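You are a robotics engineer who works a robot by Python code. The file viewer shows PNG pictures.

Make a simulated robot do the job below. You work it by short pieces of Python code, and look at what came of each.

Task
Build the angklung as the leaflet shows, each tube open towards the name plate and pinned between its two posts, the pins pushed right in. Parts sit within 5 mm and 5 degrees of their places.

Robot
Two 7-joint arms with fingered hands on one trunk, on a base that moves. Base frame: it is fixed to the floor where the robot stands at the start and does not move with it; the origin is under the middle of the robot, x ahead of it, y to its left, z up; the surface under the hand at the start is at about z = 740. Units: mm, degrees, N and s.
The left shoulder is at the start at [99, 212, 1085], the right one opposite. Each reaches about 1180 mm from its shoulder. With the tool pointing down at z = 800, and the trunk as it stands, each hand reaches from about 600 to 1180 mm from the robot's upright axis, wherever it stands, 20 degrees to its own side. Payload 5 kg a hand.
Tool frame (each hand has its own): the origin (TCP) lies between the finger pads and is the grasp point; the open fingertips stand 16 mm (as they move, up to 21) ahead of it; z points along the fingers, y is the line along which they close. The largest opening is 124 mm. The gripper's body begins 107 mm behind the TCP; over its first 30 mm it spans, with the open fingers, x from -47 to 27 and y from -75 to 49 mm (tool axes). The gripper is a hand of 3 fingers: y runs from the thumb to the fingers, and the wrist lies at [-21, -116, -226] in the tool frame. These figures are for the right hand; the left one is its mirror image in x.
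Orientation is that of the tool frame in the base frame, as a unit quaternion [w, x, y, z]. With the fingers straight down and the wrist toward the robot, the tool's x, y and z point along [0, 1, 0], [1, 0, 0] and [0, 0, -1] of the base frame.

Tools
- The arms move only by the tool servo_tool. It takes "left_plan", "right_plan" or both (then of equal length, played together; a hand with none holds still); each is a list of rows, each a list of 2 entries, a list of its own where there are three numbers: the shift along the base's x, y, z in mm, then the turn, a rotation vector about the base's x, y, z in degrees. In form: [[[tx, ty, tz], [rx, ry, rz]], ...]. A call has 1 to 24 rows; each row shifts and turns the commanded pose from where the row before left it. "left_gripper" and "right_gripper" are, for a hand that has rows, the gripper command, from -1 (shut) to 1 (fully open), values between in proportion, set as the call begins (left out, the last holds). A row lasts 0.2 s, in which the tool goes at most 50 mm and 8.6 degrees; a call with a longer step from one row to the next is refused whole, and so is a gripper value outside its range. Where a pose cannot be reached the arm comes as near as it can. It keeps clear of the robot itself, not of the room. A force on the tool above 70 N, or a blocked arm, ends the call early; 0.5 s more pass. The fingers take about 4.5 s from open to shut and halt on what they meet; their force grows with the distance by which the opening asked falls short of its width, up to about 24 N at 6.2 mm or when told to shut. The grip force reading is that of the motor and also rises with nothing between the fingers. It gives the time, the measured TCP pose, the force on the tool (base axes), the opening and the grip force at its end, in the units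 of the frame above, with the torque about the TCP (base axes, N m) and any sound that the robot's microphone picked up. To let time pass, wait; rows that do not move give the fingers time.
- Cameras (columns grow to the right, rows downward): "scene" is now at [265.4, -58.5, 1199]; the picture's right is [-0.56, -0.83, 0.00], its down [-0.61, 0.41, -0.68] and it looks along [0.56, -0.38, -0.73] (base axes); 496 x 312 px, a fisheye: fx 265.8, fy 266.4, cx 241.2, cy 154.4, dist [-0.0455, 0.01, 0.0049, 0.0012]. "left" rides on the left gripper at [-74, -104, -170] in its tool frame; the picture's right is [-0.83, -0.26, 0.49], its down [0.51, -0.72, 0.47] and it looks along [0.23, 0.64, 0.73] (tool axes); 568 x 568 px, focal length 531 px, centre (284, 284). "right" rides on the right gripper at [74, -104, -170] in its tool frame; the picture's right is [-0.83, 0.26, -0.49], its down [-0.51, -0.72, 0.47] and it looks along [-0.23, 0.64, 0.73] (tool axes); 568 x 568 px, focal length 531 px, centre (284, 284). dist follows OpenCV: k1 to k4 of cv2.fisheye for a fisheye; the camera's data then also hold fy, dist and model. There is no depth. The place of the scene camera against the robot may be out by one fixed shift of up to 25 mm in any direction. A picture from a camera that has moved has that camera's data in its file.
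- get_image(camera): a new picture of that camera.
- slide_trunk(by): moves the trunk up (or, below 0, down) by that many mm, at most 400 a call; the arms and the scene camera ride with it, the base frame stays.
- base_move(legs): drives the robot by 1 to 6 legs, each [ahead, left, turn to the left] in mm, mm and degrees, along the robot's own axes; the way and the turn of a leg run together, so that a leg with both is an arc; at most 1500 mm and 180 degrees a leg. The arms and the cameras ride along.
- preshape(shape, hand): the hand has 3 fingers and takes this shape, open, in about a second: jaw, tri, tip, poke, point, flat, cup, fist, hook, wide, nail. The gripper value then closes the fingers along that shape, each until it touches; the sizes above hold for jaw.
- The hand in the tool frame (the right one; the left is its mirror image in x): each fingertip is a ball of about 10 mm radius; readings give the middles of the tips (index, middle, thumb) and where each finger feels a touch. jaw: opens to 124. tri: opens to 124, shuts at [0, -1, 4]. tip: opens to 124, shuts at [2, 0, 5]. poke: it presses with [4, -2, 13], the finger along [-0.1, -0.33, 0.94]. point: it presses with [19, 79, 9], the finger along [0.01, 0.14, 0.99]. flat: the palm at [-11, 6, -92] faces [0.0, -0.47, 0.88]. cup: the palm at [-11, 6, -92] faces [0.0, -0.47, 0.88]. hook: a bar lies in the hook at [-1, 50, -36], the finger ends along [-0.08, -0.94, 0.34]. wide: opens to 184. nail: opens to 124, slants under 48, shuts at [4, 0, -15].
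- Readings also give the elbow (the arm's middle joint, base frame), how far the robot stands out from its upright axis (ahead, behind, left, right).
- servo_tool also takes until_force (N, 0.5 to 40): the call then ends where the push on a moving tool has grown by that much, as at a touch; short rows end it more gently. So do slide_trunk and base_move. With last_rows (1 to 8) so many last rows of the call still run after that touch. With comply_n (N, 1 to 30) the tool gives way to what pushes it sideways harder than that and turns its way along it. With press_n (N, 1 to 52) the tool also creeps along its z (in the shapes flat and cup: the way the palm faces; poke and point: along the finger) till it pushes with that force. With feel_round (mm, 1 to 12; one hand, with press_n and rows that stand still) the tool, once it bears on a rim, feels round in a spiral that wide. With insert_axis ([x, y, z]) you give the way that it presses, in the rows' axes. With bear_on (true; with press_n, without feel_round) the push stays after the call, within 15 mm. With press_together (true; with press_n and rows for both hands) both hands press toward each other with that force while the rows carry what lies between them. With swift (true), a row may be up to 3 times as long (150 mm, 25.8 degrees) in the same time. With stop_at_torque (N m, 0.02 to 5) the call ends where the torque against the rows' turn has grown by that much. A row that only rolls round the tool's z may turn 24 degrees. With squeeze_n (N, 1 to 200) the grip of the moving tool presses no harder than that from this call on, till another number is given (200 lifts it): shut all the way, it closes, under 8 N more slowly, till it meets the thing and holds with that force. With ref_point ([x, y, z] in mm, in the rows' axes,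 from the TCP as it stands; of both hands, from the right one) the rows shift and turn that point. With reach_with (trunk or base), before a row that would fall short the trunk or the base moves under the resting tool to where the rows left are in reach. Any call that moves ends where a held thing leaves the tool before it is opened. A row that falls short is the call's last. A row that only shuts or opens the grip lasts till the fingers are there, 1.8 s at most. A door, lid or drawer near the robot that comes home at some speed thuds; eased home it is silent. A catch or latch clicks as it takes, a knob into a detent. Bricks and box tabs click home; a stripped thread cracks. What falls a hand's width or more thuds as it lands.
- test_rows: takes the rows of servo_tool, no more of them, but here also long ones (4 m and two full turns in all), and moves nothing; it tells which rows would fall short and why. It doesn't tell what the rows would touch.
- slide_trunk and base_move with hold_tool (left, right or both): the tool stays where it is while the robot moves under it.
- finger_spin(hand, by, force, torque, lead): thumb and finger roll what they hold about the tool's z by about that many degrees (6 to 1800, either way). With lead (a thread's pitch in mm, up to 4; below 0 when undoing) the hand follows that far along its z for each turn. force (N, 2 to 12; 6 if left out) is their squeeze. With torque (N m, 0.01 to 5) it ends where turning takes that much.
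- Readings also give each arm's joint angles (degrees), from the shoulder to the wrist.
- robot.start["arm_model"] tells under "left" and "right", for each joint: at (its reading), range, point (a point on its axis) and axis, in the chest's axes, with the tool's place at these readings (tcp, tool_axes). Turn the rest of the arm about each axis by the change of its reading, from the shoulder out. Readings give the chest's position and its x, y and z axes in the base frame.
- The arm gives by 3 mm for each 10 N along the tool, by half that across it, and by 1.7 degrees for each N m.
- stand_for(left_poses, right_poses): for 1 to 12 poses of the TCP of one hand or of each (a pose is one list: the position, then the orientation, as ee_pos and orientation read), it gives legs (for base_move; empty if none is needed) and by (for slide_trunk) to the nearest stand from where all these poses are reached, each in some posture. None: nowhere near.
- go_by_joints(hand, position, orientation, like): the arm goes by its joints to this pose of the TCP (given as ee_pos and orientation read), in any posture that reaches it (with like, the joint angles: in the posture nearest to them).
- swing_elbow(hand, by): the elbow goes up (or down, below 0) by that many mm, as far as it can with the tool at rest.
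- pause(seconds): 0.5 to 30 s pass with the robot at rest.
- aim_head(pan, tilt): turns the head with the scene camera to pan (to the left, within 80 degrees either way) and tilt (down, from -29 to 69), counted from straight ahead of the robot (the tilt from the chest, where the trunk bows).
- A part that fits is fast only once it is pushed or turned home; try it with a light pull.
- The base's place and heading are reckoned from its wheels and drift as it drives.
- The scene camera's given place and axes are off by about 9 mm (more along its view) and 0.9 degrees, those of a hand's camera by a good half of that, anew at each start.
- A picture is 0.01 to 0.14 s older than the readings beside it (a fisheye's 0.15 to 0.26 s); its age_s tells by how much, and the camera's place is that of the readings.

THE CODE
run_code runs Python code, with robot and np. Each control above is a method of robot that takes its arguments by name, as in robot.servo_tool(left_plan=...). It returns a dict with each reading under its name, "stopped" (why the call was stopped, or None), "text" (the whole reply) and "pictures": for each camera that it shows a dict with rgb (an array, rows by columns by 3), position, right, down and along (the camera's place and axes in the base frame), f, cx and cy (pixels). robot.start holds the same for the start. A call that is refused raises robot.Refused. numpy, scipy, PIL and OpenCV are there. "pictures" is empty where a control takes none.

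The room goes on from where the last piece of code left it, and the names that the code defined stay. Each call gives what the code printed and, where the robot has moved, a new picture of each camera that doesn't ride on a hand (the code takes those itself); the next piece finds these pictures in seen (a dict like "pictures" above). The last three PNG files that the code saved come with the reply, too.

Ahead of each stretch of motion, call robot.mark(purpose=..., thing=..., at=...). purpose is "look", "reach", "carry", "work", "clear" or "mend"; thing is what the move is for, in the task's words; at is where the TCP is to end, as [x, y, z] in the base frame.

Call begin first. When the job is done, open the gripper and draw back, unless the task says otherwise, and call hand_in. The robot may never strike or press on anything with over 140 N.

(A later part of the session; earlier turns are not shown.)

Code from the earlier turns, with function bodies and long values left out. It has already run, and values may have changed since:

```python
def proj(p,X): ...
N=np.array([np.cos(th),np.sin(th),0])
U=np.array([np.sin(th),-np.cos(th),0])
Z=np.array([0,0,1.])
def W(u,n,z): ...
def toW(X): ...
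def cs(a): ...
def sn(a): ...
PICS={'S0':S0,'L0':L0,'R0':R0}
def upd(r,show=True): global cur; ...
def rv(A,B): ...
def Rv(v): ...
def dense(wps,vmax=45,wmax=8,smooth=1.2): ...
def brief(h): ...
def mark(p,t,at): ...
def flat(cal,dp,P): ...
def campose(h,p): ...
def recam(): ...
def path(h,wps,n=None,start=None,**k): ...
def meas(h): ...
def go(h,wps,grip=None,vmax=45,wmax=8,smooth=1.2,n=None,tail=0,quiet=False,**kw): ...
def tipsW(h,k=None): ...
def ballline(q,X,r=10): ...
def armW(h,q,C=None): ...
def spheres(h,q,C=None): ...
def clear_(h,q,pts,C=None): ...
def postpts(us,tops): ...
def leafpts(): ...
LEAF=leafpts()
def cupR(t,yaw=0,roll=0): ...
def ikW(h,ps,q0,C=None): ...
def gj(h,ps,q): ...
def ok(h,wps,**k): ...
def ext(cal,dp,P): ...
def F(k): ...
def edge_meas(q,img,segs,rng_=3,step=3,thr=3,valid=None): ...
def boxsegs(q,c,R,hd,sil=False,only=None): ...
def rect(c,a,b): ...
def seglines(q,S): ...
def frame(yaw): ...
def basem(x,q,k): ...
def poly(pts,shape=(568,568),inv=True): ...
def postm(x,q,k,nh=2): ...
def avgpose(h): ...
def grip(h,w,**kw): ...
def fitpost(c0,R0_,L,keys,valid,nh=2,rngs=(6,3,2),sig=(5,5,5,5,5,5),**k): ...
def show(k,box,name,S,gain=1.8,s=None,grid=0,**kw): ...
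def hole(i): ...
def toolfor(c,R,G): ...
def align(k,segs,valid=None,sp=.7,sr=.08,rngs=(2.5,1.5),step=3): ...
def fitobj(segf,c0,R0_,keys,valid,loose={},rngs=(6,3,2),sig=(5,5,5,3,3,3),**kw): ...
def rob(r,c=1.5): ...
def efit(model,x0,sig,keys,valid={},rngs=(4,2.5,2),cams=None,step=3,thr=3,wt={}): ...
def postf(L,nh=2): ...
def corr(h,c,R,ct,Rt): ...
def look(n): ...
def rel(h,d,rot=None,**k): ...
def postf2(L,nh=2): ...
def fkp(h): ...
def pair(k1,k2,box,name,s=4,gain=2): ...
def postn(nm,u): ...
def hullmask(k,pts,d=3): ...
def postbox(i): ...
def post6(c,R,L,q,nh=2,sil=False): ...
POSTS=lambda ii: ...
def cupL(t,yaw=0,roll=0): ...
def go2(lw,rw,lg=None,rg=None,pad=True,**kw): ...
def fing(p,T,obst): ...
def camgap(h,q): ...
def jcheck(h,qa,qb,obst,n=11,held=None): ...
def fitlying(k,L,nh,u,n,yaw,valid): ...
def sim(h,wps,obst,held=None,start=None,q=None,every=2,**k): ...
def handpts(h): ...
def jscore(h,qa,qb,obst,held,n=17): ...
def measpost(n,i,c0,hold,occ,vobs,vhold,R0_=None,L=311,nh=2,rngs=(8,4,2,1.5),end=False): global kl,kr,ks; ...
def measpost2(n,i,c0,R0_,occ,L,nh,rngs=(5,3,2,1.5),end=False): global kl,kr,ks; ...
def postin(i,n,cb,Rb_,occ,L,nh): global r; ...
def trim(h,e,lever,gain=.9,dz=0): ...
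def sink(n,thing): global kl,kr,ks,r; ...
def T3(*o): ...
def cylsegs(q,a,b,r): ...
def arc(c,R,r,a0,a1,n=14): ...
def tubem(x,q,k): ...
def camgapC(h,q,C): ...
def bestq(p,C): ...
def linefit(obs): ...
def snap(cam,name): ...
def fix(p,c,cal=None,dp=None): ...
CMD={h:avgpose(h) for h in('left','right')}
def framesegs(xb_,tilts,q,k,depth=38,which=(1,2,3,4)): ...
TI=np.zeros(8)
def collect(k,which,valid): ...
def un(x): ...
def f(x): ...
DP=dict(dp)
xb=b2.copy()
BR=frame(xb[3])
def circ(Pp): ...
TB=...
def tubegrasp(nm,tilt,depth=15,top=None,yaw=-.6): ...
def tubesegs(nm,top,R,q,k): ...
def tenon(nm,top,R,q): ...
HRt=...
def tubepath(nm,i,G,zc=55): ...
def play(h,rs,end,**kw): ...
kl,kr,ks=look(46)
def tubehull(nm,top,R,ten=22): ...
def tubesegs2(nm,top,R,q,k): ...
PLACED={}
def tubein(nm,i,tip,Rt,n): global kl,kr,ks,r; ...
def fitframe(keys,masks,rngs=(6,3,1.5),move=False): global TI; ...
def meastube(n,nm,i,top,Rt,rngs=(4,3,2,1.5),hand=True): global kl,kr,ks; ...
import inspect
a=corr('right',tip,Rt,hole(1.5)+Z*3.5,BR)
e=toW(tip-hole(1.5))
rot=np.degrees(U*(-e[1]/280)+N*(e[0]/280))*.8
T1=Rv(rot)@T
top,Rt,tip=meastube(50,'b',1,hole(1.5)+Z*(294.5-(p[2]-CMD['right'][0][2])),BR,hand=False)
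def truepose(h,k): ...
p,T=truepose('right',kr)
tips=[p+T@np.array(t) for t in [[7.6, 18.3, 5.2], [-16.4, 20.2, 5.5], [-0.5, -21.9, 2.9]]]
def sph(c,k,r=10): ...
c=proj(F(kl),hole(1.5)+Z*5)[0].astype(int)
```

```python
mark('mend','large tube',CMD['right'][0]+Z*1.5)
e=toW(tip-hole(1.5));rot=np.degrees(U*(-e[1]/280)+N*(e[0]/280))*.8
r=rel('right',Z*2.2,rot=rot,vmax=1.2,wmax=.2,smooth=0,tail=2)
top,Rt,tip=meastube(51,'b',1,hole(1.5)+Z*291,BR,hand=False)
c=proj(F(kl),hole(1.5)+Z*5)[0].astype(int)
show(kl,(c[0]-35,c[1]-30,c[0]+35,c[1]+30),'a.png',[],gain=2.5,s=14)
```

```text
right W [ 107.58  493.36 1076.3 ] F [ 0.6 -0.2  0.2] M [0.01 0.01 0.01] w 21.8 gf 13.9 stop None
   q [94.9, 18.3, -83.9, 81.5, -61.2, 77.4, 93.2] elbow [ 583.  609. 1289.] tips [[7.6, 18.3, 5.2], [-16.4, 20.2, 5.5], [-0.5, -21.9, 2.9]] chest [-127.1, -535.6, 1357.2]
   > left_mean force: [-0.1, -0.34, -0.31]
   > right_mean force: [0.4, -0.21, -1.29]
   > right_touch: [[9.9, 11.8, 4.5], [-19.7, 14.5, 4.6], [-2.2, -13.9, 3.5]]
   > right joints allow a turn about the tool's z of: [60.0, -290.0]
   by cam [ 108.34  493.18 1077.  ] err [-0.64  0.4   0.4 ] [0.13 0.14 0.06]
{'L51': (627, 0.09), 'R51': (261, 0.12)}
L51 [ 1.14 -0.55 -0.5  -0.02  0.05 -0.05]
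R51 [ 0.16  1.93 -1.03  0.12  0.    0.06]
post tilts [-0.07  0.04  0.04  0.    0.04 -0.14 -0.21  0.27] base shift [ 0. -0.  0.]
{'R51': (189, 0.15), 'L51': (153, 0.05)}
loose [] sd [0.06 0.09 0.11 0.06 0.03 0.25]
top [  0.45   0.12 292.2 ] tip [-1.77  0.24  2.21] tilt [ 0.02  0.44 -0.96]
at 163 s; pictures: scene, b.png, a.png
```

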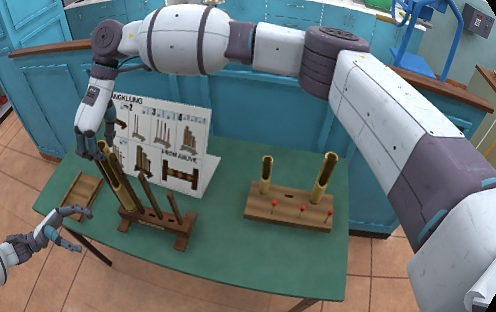

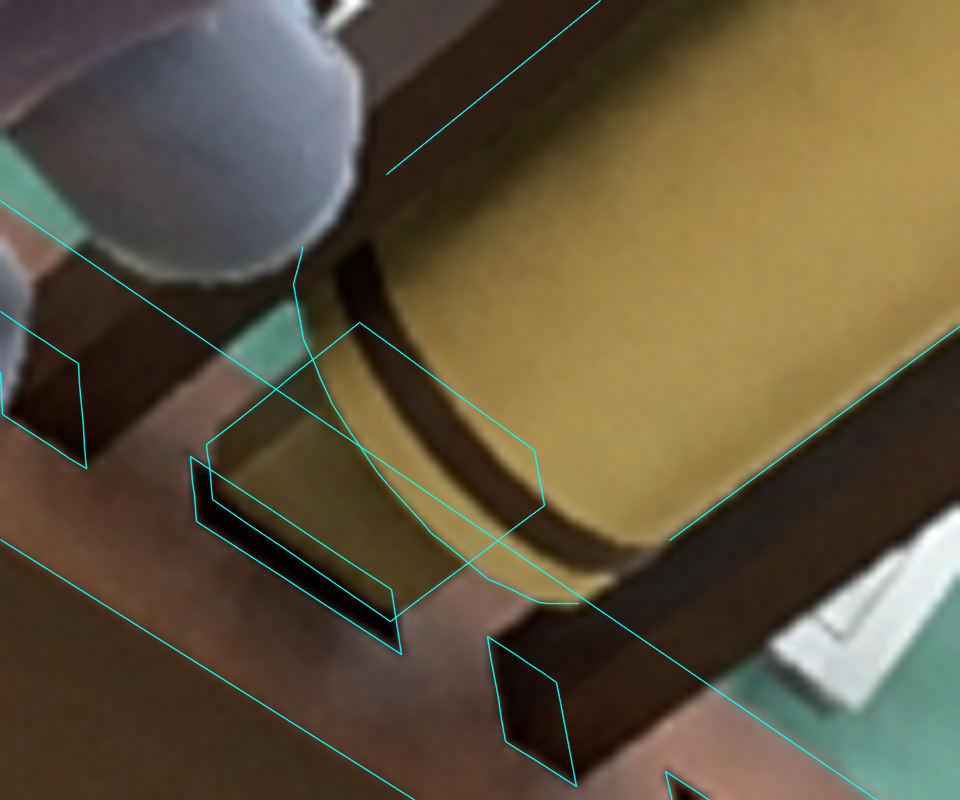

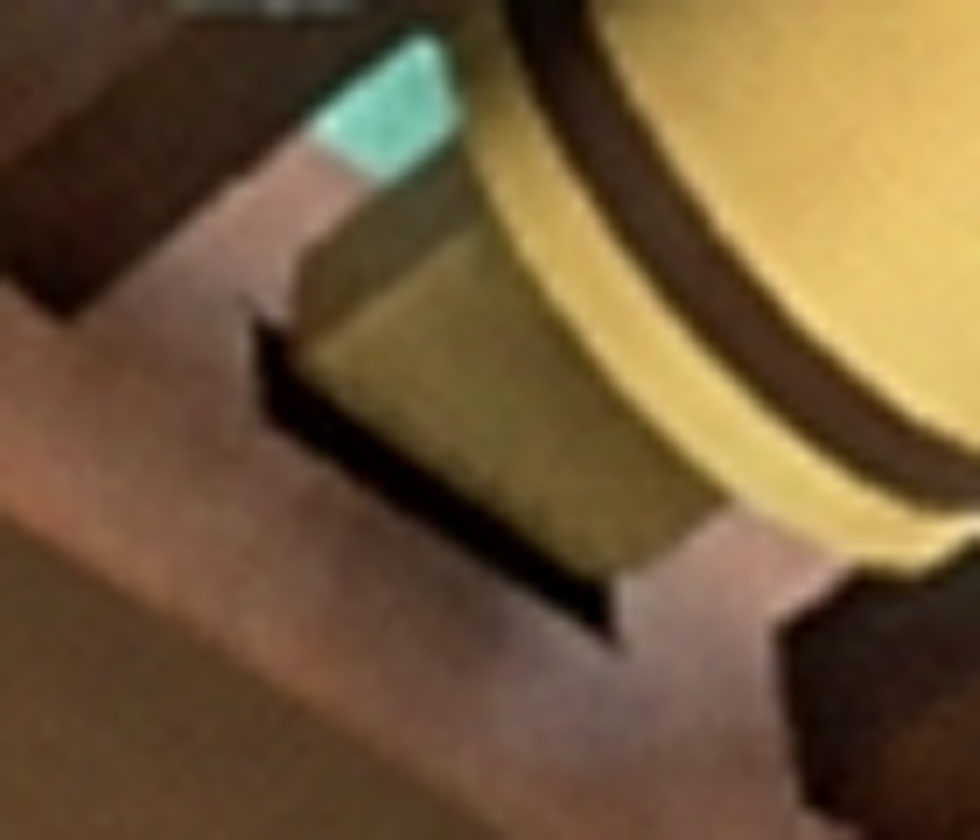

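```python
e=toW(tip-hole(1.5));rot=np.degrees(U*(-e[1]/280)+N*(e[0]/280))*1.0+Z*.7
r=rel('right',-Z*.3,rot=rot,vmax=1.2,wmax=.5,smooth=0,tail=2)
top,Rt,tip=meastube(52,'b',1,hole(1.5)+Z*292,BR,hand=False)
c=proj(F(kl),hole(1.5)+Z*5)[0].astype(int)
show(kl,(c[0]-35,c[1]-30,c[0]+35,c[1]+30),'a.png',[],gain=2.5,s=14)
```

```text
right W [ 107.77  492.69 1076.5 ] F [ 0.2  0.3 -0.1] M [0.   0.   0.01] w 21.8 gf 14.1 stop None
   q [94.9, 17.9, -84.0, 80.8, -60.9, 78.3, 92.9] elbow [ 577.  607. 1288.] tips [[7.6, 18.3, 5.2], [-16.4, 20.2, 5.5], [-0.5, -21.9, 2.9]] chest [-127.0, -535.6, 1357.2]
   > left_mean force: [0.3, -0.13, 0.21]
   > right_mean force: [0.18, 0.4, -0.92]
   > right_touch: [[10.1, 11.9, 5.6], [-20.2, 14.5, 5.2], [-2.3, -13.5, 4.0]]
   > right joints allow a turn about the tool's z of: [60.0, -290.0]
   by cam [ 108.21  492.44 1076.  ] err [-0.77 -0.34 -0.3 ] [-0.09  0.02 -0.08]
{'L52': (655, 0.09), 'R52': (254, 0.11)}
L52 [ 1.14 -0.55 -0.59 -0.01  0.04 -0.06]
R52 [ 0.65  1.64 -0.84  0.06 -0.04 -0.02]
post tilts [-0.09  0.07 -0.    0.06  0.01 -0.08 -0.23  0.34] base shift [ 0. -0.  0.]
{'R52': (189, 0.13), 'L52': (154, 0.05)}
loose [] sd [0.06 0.09 0.12 0.06 0.03 0.25]
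top [  0.29   0.15 291.01] tip [ 1.57 -0.76  1.01] tilt [-0.18 -0.25 -0.52]
at 164 s; pictures: scene, b.png, a.png
```

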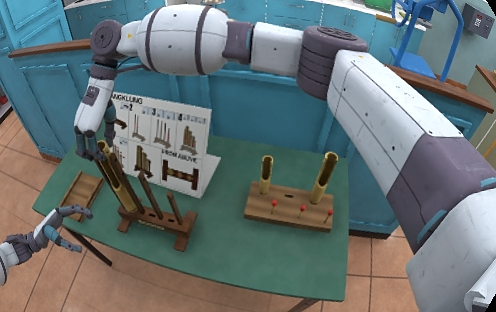

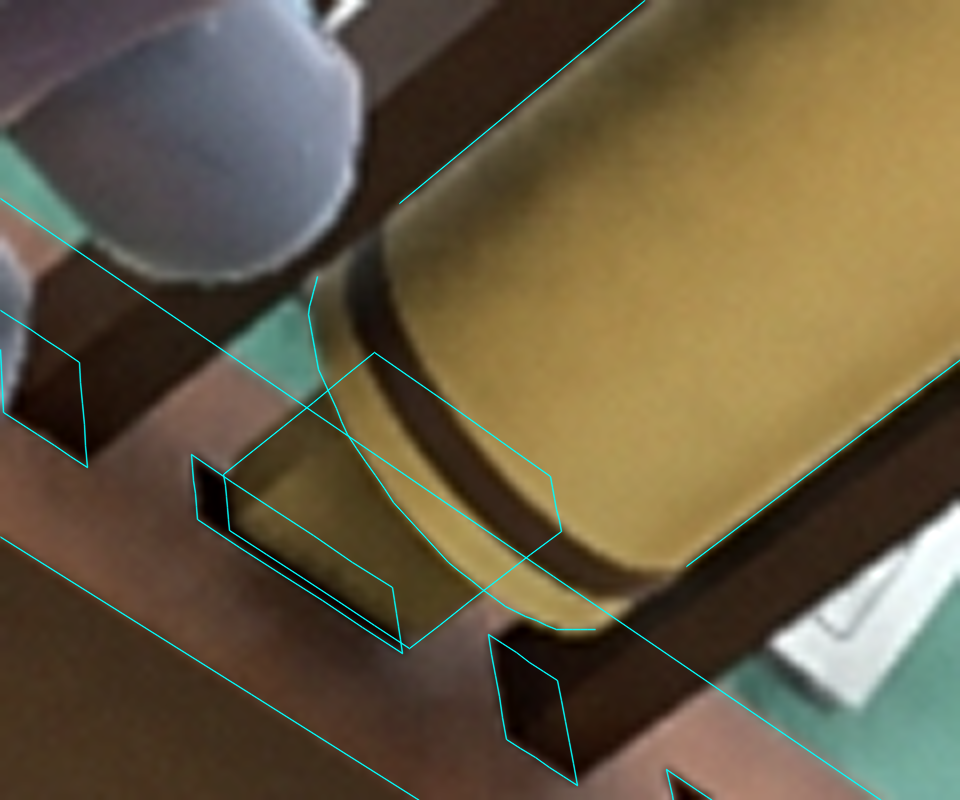

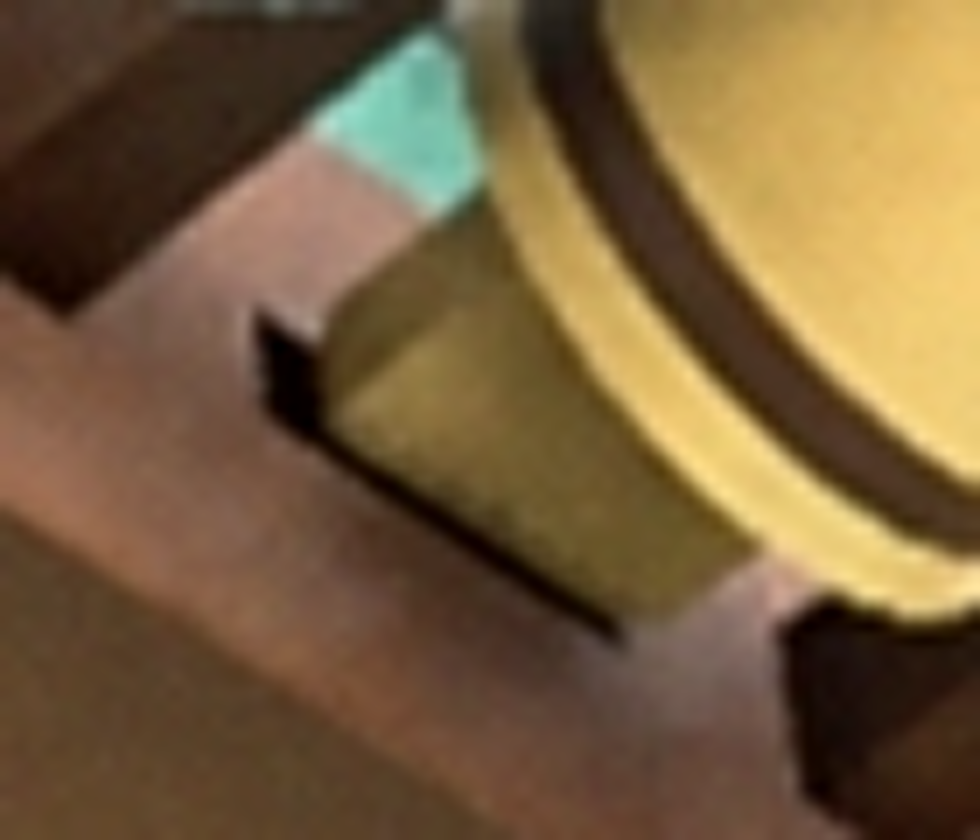

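```python
mark('carry','large tube',CMD['right'][0]-Z*22)
e=toW(tip-hole(1.5));rot=np.degrees(U*(-e[1]/280)+N*(e[0]/280))
p,T=CMD['right']
r=go('right',[(p-Z*.4,Rv(rot*.8)@T),(p-Z*2.2,Rv(rot*1.15)@T)],n=6,smooth=0,tail=2)
top,Rt,tip=meastube(53,'b',1,hole(1.5)+Z*289.3,BR,hand=False)
c=proj(F(kl),hole(1.5)+Z*5)[0].astype(int)
show(kl,(c[0]-35,c[1]-30,c[0]+35,c[1]+30),'a.png',[],gain=2.5,s=14)
```

```text
right W [ 106.27  493.2  1075.3 ] F [-0.1 -0.4 -0.9] M [-0.01 -0.01  0.  ] w 21.8 gf 14.7 stop None
   q [94.7, 18.1, -83.8, 81.0, -61.0, 77.9, 92.6] elbow [ 580.  608. 1288.] tips [[7.6, 18.3, 5.2], [-16.4, 20.2, 5.5], [-0.5, -21.9, 2.9]] chest [-127.0, -535.6, 1357.2]
   > left_mean force: [0.24, 0.27, 0.18]
   > right_mean force: [0.27, 0.2, -1.52]
   > right_touch: [[9.3, 11.7, 5.5], [-19.5, 13.7, 4.6], [-1.9, -14.2, 4.0]]
   > right joints allow a turn about the tool's z of: [60.0, -290.0]
   by cam [ 108.04  493.42 1073.56] err [-0.95  0.64 -0.54] [-0.32 -0.01 -0.15]
{'L53': (637, 0.1), 'R53': (263, 0.11)}
L53 [ 1.34 -0.51 -0.47 -0.    0.06 -0.06]
R53 [ 0.25  1.55  0.12  0.15 -0.03  0.03]
post tilts [-0.1   0.05  0.01  0.03  0.03 -0.13 -0.25  0.34] base shift [ 0. -0.  0.]
{'R53': (185, 0.16), 'L53': (155, 0.05)}
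loose [] sd [0.06 0.09 0.11 0.06 0.03 0.25]
top [  0.58   0.82 290.26] tip [-1.64 -0.74  0.27] tilt [-0.31  0.44 -0.32]
at 166 s; pictures: scene, b.png, a.png
```

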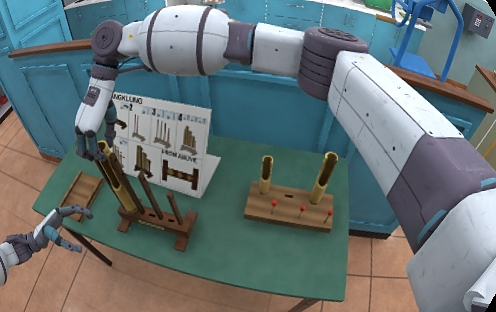

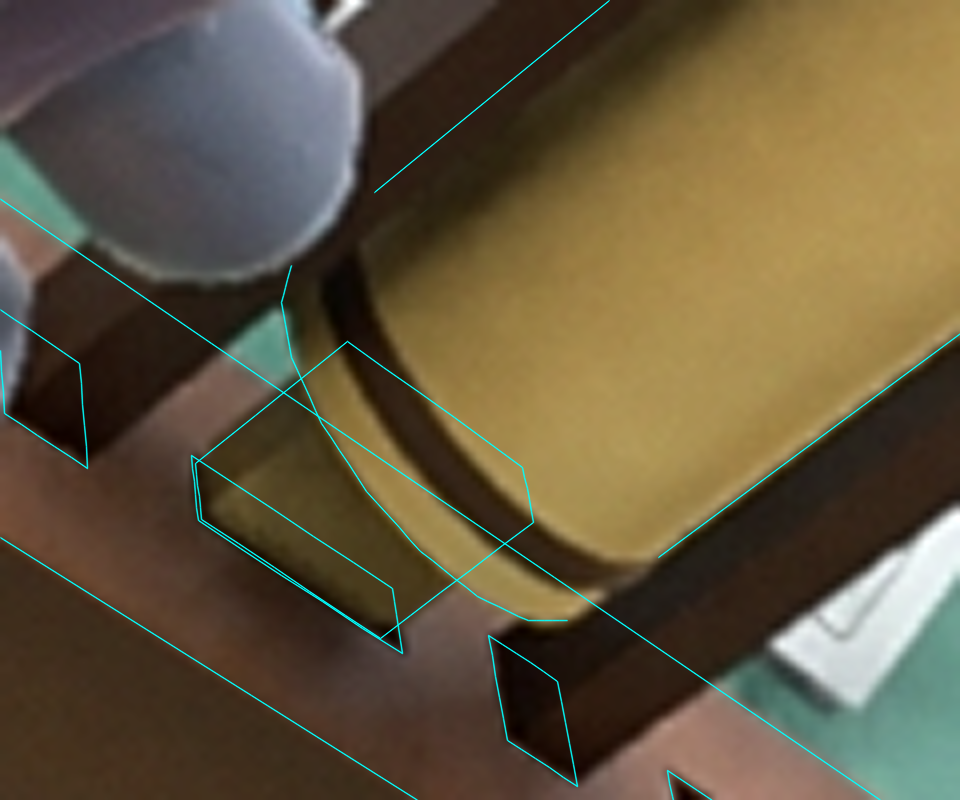

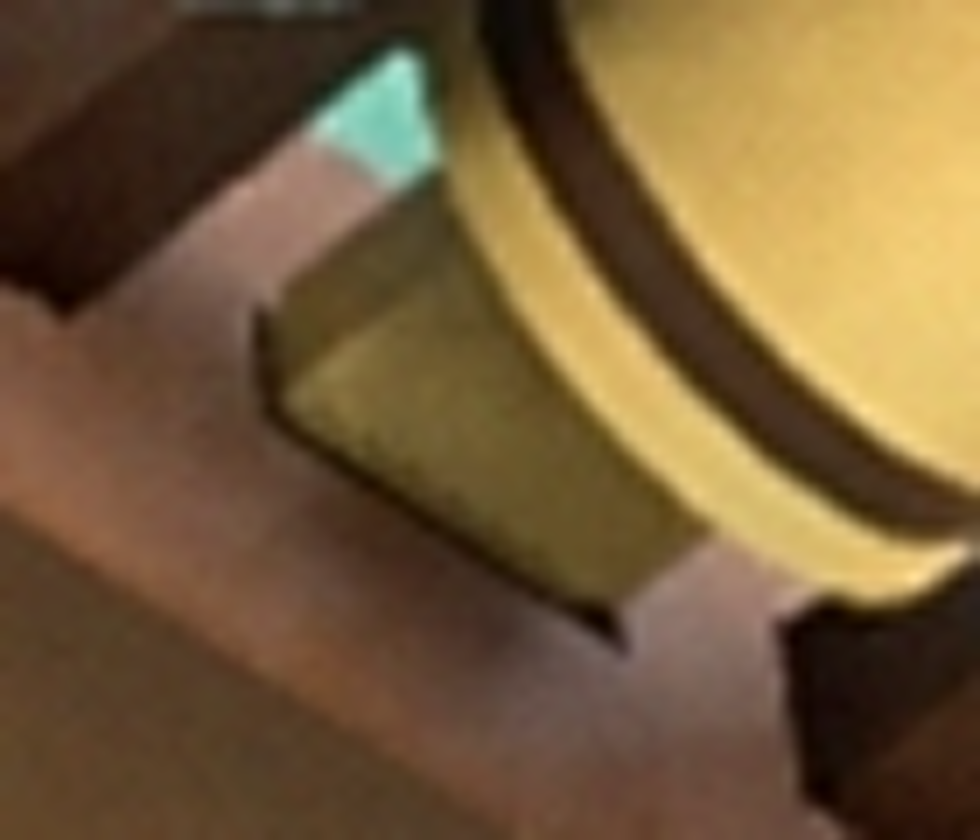

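```python
e=toW(tip-hole(1.5));rot=np.degrees(U*(-e[1]/280)+N*(e[0]/280))
p,T=CMD['right']
rs=[[list(-Z*dz),list(rot*f)] for dz,f in [(.7,.15),(.6,.15),(.4,.2),(.4,.2),(.4,0),(0,0),(0,0)]]
r=upd(robot.servo_tool(right_plan=rs),False);CMD['right']=(p-Z*2.5,Rv(rot*.7)@T);brief('right')
top,Rt,tip=meastube(54,'b',1,hole(1.5)+Z*288.8,BR,hand=False)
c=proj(F(kl),hole(1.5)+Z*5)[0].astype(int)
show(kl,(c[0]-35,c[1]-30,c[0]+35,c[1]+30),'a.png',[],gain=2.5,s=14)
```

```text
right W [ 107.52  492.83 1072.1 ] F [-0.4 -0.  -0.4] M [-0.03 -0.03 -0.02] w 21.8 gf 14.1 stop None
   q [94.5, 18.1, -83.9, 81.1, -61.1, 77.7, 92.5] elbow [ 582.  603. 1284.] tips [[7.6, 18.3, 5.2], [-16.4, 20.2, 5.5], [-0.5, -21.9, 2.9]] chest [-127.0, -535.6, 1357.2]
   > left_mean force: [0.17, -0.2, 0.66]
   > right_mean force: [-0.11, -0.05, -0.91]
   > right_touch: [[10.3, 12.1, 4.2], [-20.3, 13.6, 4.7], [-2.3, -13.0, 3.4]]
   > right joints allow a turn about the tool's z of: [60.0, -290.0]
{'L54': (656, 0.09), 'R54': (266, 0.12)}
L54 [ 1.19 -0.66 -0.45  0.01  0.06 -0.06]
R54 [ 0.32  1.43 -0.8   0.03 -0.02 -0.02]
post tilts [-0.08  0.06  0.05  0.    0.04 -0.12 -0.28  0.38] base shift [ 0. -0.  0.]
{'R54': (183, 0.3), 'L54': (153, 0.1)}
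loose [] sd [0.06 0.09 0.11 0.06 0.03 0.21]
top [  4.03   2.28 292.17] tip [-1.96 -1.24  2.26] tilt [-0.66  1.2   3.69]
at 167 s; pictures: scene, b.png, a.png
```

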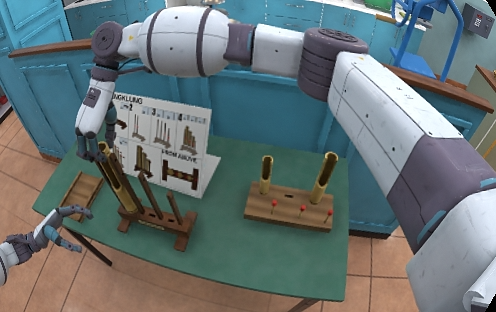

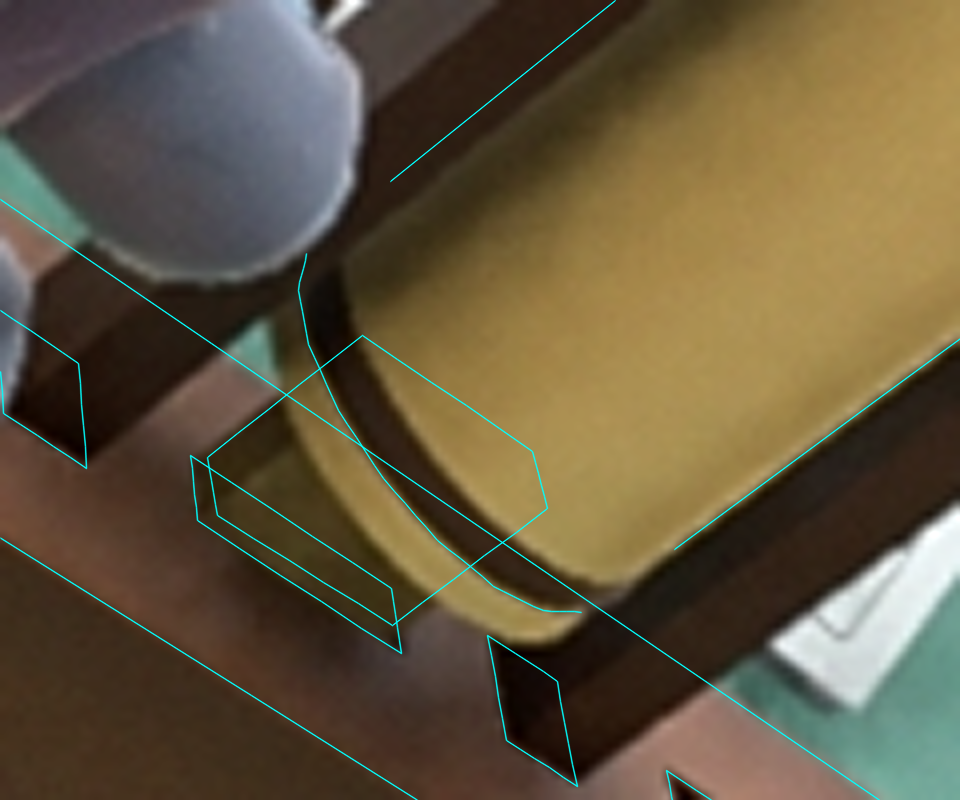

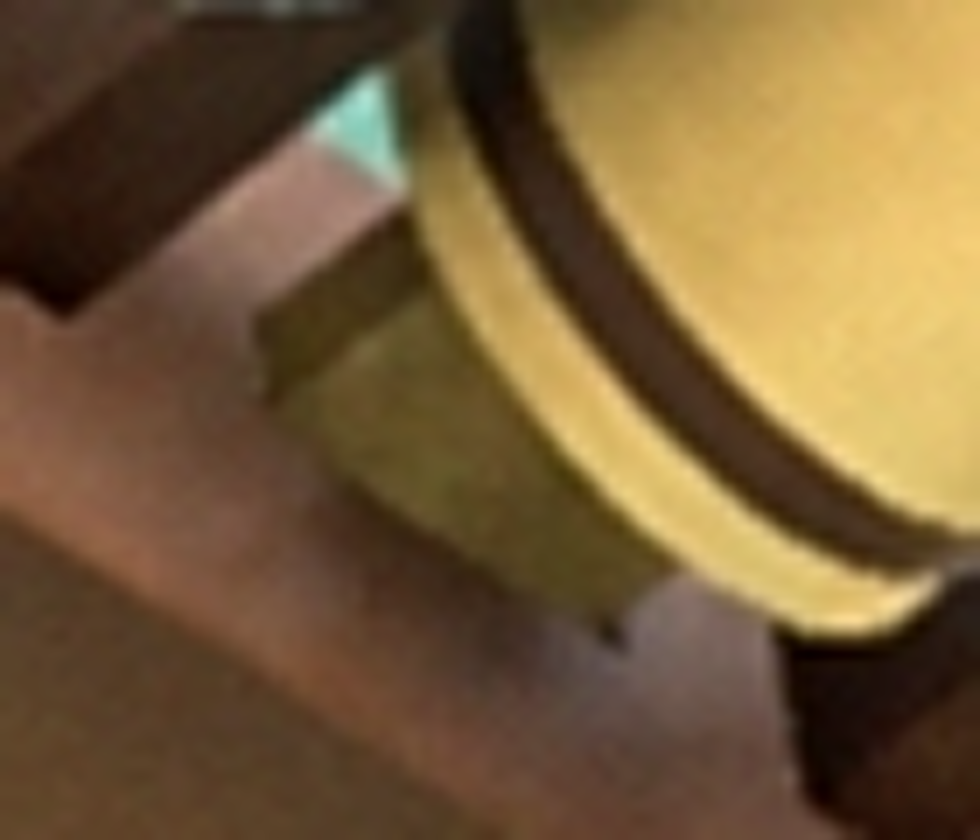

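```python
r=rel('right',-Z*21,vmax=3,smooth=.3,until_force=4,tail=1)
kl,kr,ks=look(55)
p,T=campose('right',PICS[kr]);print(toW(p))
Gb=(np.array([-9.18,6.25,-9.01]),)
tg=hole(1.5)+Z*(289.46+(p[2]-1074.4))
top,Rt,tip=meastube(None,'b',1,tg,BR,hand=False,rngs=(3,2,1.5))
```

```text
right W [ 106.52  493.06 1055.4 ] F [0.  0.2 0.3] M [-0.02 -0.03 -0.01] w 21.8 gf 14.2 stop stopped in row 9 (right hand): the force on the tool changed by as much as was asked; the commanded pose now lies on the row's line, as far along as the tool got
   q [93.4, 18.0, -84.4, 80.6, -61.8, 77.1, 91.6] elbow [ 581.  604. 1277.] tips [[7.6, 18.3, 5.2], [-16.4, 20.2, 5.5], [-0.5, -21.9, 2.9]] chest [-127.0, -535.6, 1357.2]
   > right_touch: [[10.0, 12.2, 5.7], [-19.9, 13.7, 4.5], [-1.4, -14.0, 4.5]]
   > right joints allow a turn about the tool's z of: [60.0, -340.0]
   > stopped in row 9 (right hand): the force on the tool changed by as much as was asked; the commanded pose now lies on the row's line, as far along as the tool got
   by cam [ 107.41  491.79 1054.17] err [-1.57 -0.99  3.57] [-0.44  0.37 -0.13]
[ 107.41  491.79 1054.17]
{'L55': (636, 0.09), 'R55': (262, 0.11)}
L55 [ 0.96 -0.5  -0.77 -0.03  0.03 -0.03]
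R55 [ 0.97  1.48 -0.8   0.02 -0.03 -0.03]
post tilts [-0.08  0.06  0.05  0.02  0.05 -0.13 -0.27  0.39] base shift [ 0. -0.  0.]
{'R55': (156, 0.1), 'L55': (165, 0.05)}
loose [] sd [0.06 0.11 0.13 0.06 0.03 0.24]
top [ -0.23   0.03 269.8 ] tip [ -0.4   -0.09 -20.2 ] tilt [-0.02  0.03 -0.29]
at 170 s; pictures: scene, a.png, b.png
```

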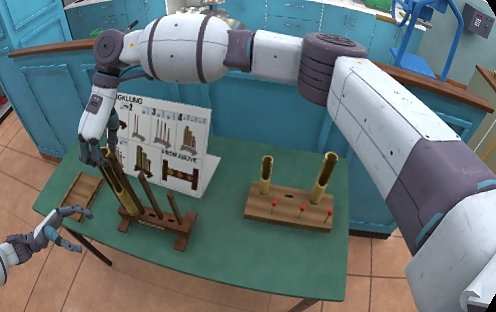

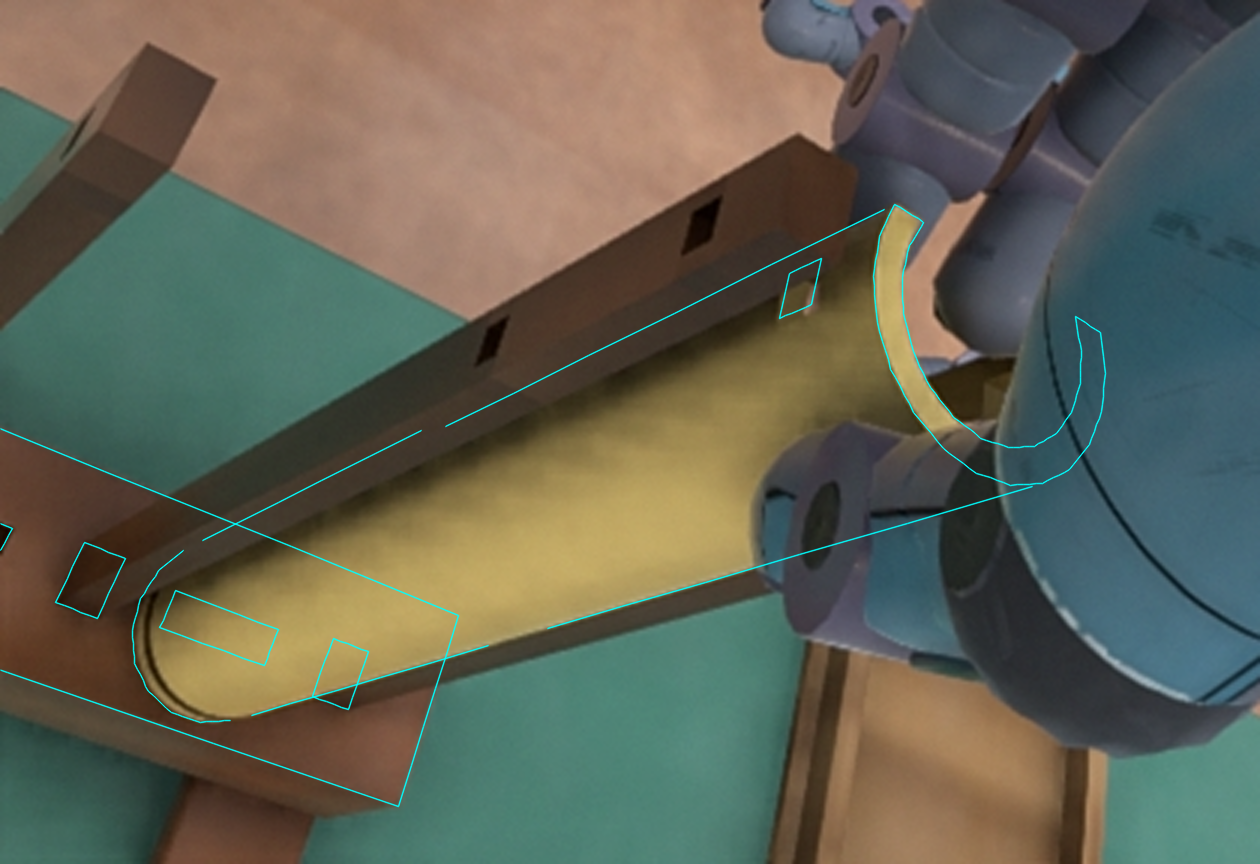

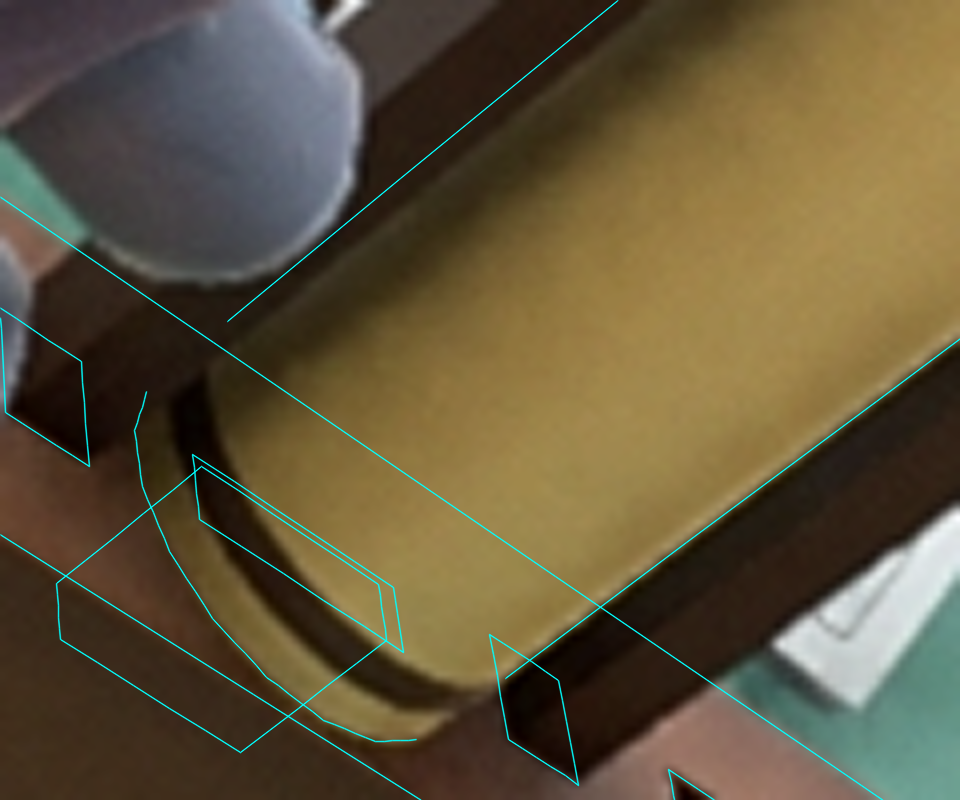

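```python
PLACED['b']=(top.copy(),Rt.copy())
p,T=CMD['right']
for tilt in (12,18):
    g=tubegrasp('m',tilt)
    wps=[(p+Z*50,T),(W(300,540,1110),Rv(N*2)@T),(g[0]+Z*75-U*20,g[1]),(g[0]+Z*45,g[1])]
    print('tilt',tilt)
    q=sim('right',wps+[g],np.vstack([LEAF,POSTS([1,2,3,4])]),every=3)
    Gm=(g[1].T@(TB['m']['top']-g[0]),g[1].T@Rv(Z*-.6)@np.c_[U,N,Z])
    f_,h_,pt=tubepath('m',2,Gm)
    w2=[(g[0]+Z*60,g[1]),f_(pt[0]-60,pt[1]-25,95),f_(380,562,100),f_(h_[0]+15,556,50),f_(h_[0],530,32),f_(h_[0],h_[1],26),f_(h_[0],h_[1],0)]
    sim('right',w2,np.vstack([LEAF,POSTS([1,2,3,4])]),start=g,q=q,every=3)
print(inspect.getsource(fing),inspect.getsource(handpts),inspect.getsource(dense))
```

```text
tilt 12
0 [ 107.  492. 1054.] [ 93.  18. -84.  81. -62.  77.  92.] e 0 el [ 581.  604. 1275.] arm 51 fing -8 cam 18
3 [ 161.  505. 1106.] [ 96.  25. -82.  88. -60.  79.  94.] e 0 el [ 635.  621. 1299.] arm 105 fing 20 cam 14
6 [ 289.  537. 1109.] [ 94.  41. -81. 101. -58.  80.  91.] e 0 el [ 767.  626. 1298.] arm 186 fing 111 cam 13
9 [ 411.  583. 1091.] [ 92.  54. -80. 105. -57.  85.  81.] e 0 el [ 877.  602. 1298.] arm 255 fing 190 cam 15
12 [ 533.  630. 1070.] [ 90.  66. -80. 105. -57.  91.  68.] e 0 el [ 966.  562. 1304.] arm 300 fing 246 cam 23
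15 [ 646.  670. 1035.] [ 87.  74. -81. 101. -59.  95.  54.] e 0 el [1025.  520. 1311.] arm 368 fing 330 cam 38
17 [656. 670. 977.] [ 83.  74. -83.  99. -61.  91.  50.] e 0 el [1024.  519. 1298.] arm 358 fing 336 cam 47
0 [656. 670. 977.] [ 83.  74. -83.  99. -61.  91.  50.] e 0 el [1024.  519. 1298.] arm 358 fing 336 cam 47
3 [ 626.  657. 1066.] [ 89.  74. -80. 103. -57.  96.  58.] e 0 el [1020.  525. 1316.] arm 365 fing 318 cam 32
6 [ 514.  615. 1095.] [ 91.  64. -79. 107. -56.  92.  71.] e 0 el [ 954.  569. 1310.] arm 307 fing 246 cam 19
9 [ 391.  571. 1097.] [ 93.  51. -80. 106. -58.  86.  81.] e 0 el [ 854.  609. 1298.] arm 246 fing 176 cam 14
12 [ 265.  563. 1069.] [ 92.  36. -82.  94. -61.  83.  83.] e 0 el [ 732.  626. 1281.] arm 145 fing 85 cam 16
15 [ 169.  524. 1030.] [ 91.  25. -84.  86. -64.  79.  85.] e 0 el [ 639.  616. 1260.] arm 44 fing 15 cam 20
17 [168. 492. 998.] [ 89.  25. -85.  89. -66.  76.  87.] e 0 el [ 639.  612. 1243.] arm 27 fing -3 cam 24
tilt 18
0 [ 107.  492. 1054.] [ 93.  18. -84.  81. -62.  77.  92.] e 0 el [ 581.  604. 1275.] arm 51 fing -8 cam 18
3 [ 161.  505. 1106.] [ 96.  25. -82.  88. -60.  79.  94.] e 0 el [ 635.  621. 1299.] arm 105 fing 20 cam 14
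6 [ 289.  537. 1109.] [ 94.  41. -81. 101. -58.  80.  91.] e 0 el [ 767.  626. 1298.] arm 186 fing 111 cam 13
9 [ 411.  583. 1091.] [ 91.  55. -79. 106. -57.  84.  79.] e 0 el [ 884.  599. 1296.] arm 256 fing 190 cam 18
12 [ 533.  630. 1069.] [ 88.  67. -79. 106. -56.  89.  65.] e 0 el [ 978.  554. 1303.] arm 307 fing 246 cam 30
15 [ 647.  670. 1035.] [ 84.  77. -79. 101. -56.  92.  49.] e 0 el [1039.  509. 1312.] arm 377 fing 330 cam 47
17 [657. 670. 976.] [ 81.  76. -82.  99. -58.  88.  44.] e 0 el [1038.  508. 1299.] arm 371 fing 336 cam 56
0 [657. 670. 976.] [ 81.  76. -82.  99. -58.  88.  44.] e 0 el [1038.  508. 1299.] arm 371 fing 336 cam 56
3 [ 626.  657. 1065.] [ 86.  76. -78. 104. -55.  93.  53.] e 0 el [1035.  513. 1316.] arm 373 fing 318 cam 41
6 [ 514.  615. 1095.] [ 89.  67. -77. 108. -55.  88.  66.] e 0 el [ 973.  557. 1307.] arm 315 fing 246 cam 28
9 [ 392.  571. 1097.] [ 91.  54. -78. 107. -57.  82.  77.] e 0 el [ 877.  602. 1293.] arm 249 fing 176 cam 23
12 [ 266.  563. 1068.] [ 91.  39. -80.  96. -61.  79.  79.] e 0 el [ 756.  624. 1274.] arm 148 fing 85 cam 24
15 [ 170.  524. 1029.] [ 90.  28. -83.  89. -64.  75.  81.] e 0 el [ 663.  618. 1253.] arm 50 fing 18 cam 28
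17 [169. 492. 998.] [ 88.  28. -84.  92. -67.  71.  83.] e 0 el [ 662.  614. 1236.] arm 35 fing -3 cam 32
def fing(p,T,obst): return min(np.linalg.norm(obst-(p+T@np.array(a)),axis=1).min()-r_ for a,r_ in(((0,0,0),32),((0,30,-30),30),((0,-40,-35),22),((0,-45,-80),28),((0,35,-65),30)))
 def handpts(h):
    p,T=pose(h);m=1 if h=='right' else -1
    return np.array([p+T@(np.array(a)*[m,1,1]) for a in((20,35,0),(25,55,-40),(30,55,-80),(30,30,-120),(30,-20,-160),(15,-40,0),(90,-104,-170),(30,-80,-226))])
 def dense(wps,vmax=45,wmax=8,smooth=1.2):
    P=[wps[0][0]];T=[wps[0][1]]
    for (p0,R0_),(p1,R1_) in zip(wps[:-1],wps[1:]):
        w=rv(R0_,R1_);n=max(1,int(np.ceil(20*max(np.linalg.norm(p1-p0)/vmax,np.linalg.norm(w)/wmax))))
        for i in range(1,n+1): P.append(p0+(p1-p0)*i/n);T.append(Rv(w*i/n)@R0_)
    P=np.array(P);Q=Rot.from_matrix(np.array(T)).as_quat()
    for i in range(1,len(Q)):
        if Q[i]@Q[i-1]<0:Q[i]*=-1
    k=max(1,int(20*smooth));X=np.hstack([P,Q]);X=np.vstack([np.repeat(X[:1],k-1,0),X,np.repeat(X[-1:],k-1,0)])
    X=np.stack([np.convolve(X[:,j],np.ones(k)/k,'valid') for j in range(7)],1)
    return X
at 170 s; pictures: none, as the robot has not moved
```

```python
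p,T=CMD['right']
g=tubegrasp('m',18)
wps=[(p+Z*55,T),(W(300,540,1112),Rv(N*2)@T),(g[0]+Z*75-U*20,g[1]),(g[0]+Z*45,g[1])]
if ok('right',wps):
    mark('clear','large tube',p+Z*55)
    grip('right',39)
    mark('reach','medium tube',g[0])
    r=go('right',[(p+Z*6,T),(p+Z*30,T)]+wps,vmax=40,smooth=.8,tail=1)
kl,kr,ks=look(56)
t=TB['m'];R0=Rv(Z*-.6)@np.c_[U,N,Z]
show(kr,(0,200,568,568),'a.png',tubesegs(
 'm',t['top'],R0,F(kr),kr),gain=1.3,s=2)
show(kl,(0,0,568,568),'b.png',tubesegs2('b',*PLACED['b'],F(kl),kl),gain=1.5,s=2)
```

```text
right W [ 106.55  492.97 1055.3 ] F [ 0.7 -0.1  1.1] M [-0.04 -0.    0.03] w 37.8 gf 0.0 stop None
   q [93.4, 18.0, -84.4, 80.6, -61.8, 77.1, 91.6] elbow [ 581.  606. 1274.] tips [[9.1, 29.3, 4.8], [-16.5, 29.2, 4.4], [-0.4, -29.7, 2.8]] chest [-127.1, -535.6, 1357.2]
   > left_mean force: [0.09, 0.21, 0.12]
   > right_mean force: [0.02, 0.13, 0.14]
   > right joints allow a turn about the tool's z of: [60.0, -340.0]
right W [ 657.43  669.13 1022.8 ] F [-0.7  0.4 -0.4] M [ 0.02 -0.01 -0.01] w 38.1 gf 0.1 stop None
   q [81.8, 77.2, -78.0, 100.8, -56.8, 91.9, 47.3] elbow [1044.  503. 1312.] tips [[9.1, 29.3, 4.8], [-16.5, 29.2, 4.4], [-0.4, -29.7, 2.8]] chest [-126.9, -536.1, 1357.9]
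   > right joints allow a turn about the tool's z of: [120.0, -220.0]
   by cam [ 657.91  669.3  1022.39] err [ 1.29 -0.65  1.22] [ 0.05 -0.04 -0.21]
at 175 s; pictures: scene, a.png, b.png
```

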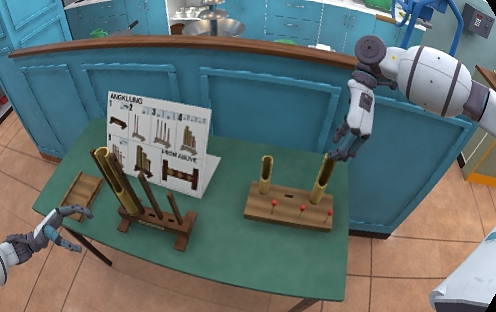

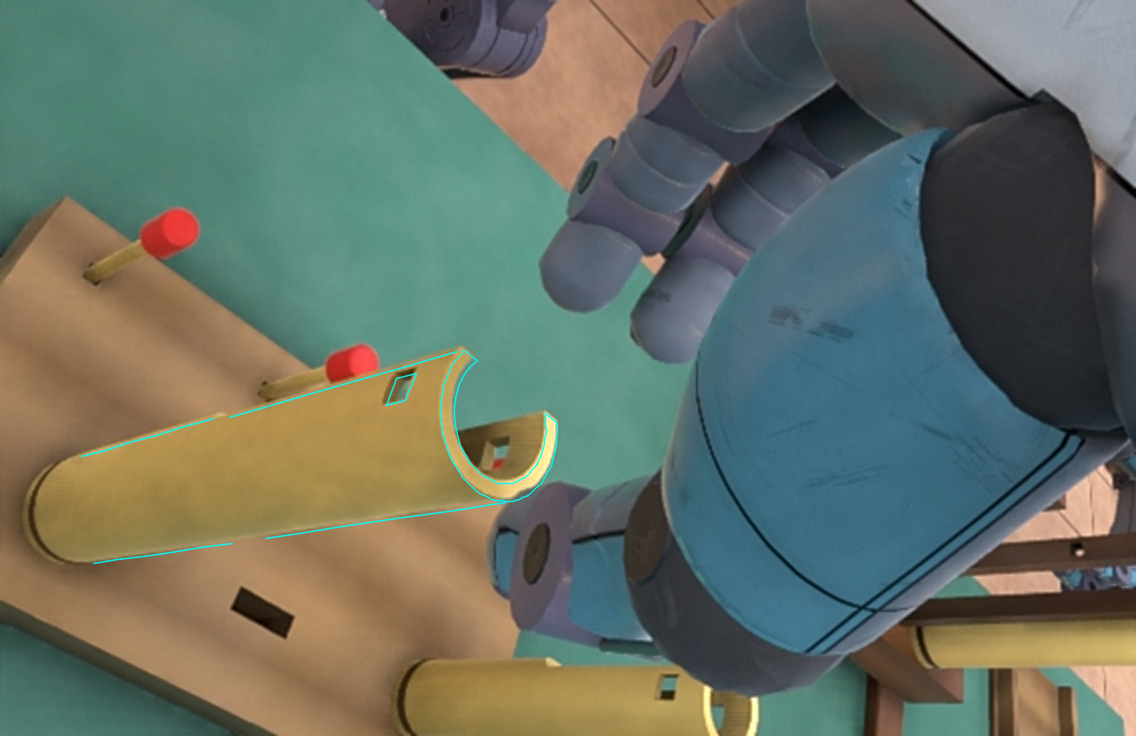

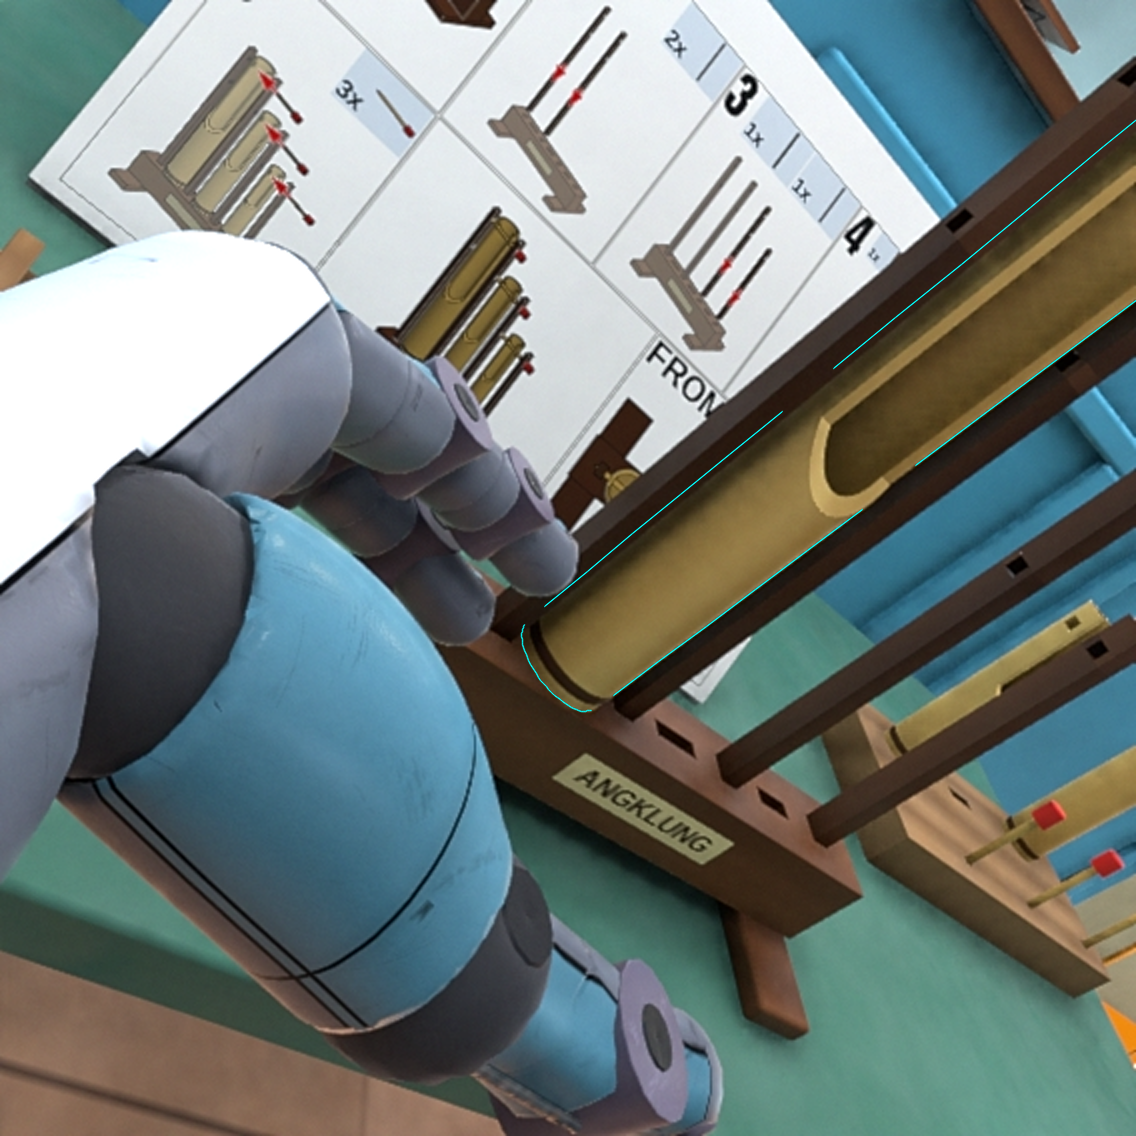

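```python
tm,Rm=fitobj(lambda c,R,q,k:tubesegs('m',c,R,q,k),t['top'],R0,[kr],{kr:HRt},{},rngs=(4,3,2,1.5),sig=(2,2,.7,.2,.2,2),step=2)
print(toW(tm),toW(rv(R0,Rm)))
if np.linalg.norm(tm-t['top'])<3:
    tm=(tm+t['top'])/2
    g=tubegrasp('m',18,top=tm)
    if ok('right',[g]):
        r=go('right',[g],vmax=15,smooth=.8,tail=1,until_force=6)
        kl,kr,ks=look(57);p,T=campose('right',PICS[kr])
        tm2,Rm=fitobj(lambda c,R,q,k:tubesegs('m',c,R,q,k),tm,R0,[kr],{kr:HRt},{},rngs=(4,3,2,1.5),sig=(2,2,1,.2,.2,2),step=2)
        print('top in tool',T.T@(tm2-p),'wanted',g[1].T@(tm-g[0]),toW(rv(R0,Rm)))
        show(kr,(0,200,568,568),'a.png',tubesegs('m',tm2,Rm,F(kr),kr),gain=1.3,s=2)
```

```text
{'R56': (277, 0.14)}
loose [] sd [0.07 0.18 0.22 0.08 0.04 0.28]
[653.6  665.14 989.17] [ 0.1  -0.08  0.67]
right W [655.93 671.82 977.8 ] F [-0.  -0.2  0.3] M [ 0.   -0.01  0.02] w 38.1 gf 0.0 stop None
   q [80.6, 75.9, -81.5, 98.9, -58.1, 88.4, 44.3] elbow [1039.  509. 1302.] tips [[9.1, 29.3, 4.8], [-16.5, 29.2, 4.4], [-0.4, -29.7, 2.8]] chest [-126.4, -536.3, 1357.5]
   > right joints allow a turn about the tool's z of: [110.0, -220.0]
   by cam [657.72 670.61 976.64] err [ 0.2   0.6  -0.11] [-0.02 -0.12 -0.26]
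{'R57': (289, 0.21)}
loose [] sd [0.16 0.36 0.36 0.13 0.06 0.4 ]
top in tool [-7.6   7.05 -9.07] wanted [-8.19  5.   -9.78] [ 0.22 -0.3  -0.07]
at 177 s; pictures: scene, a.png
```

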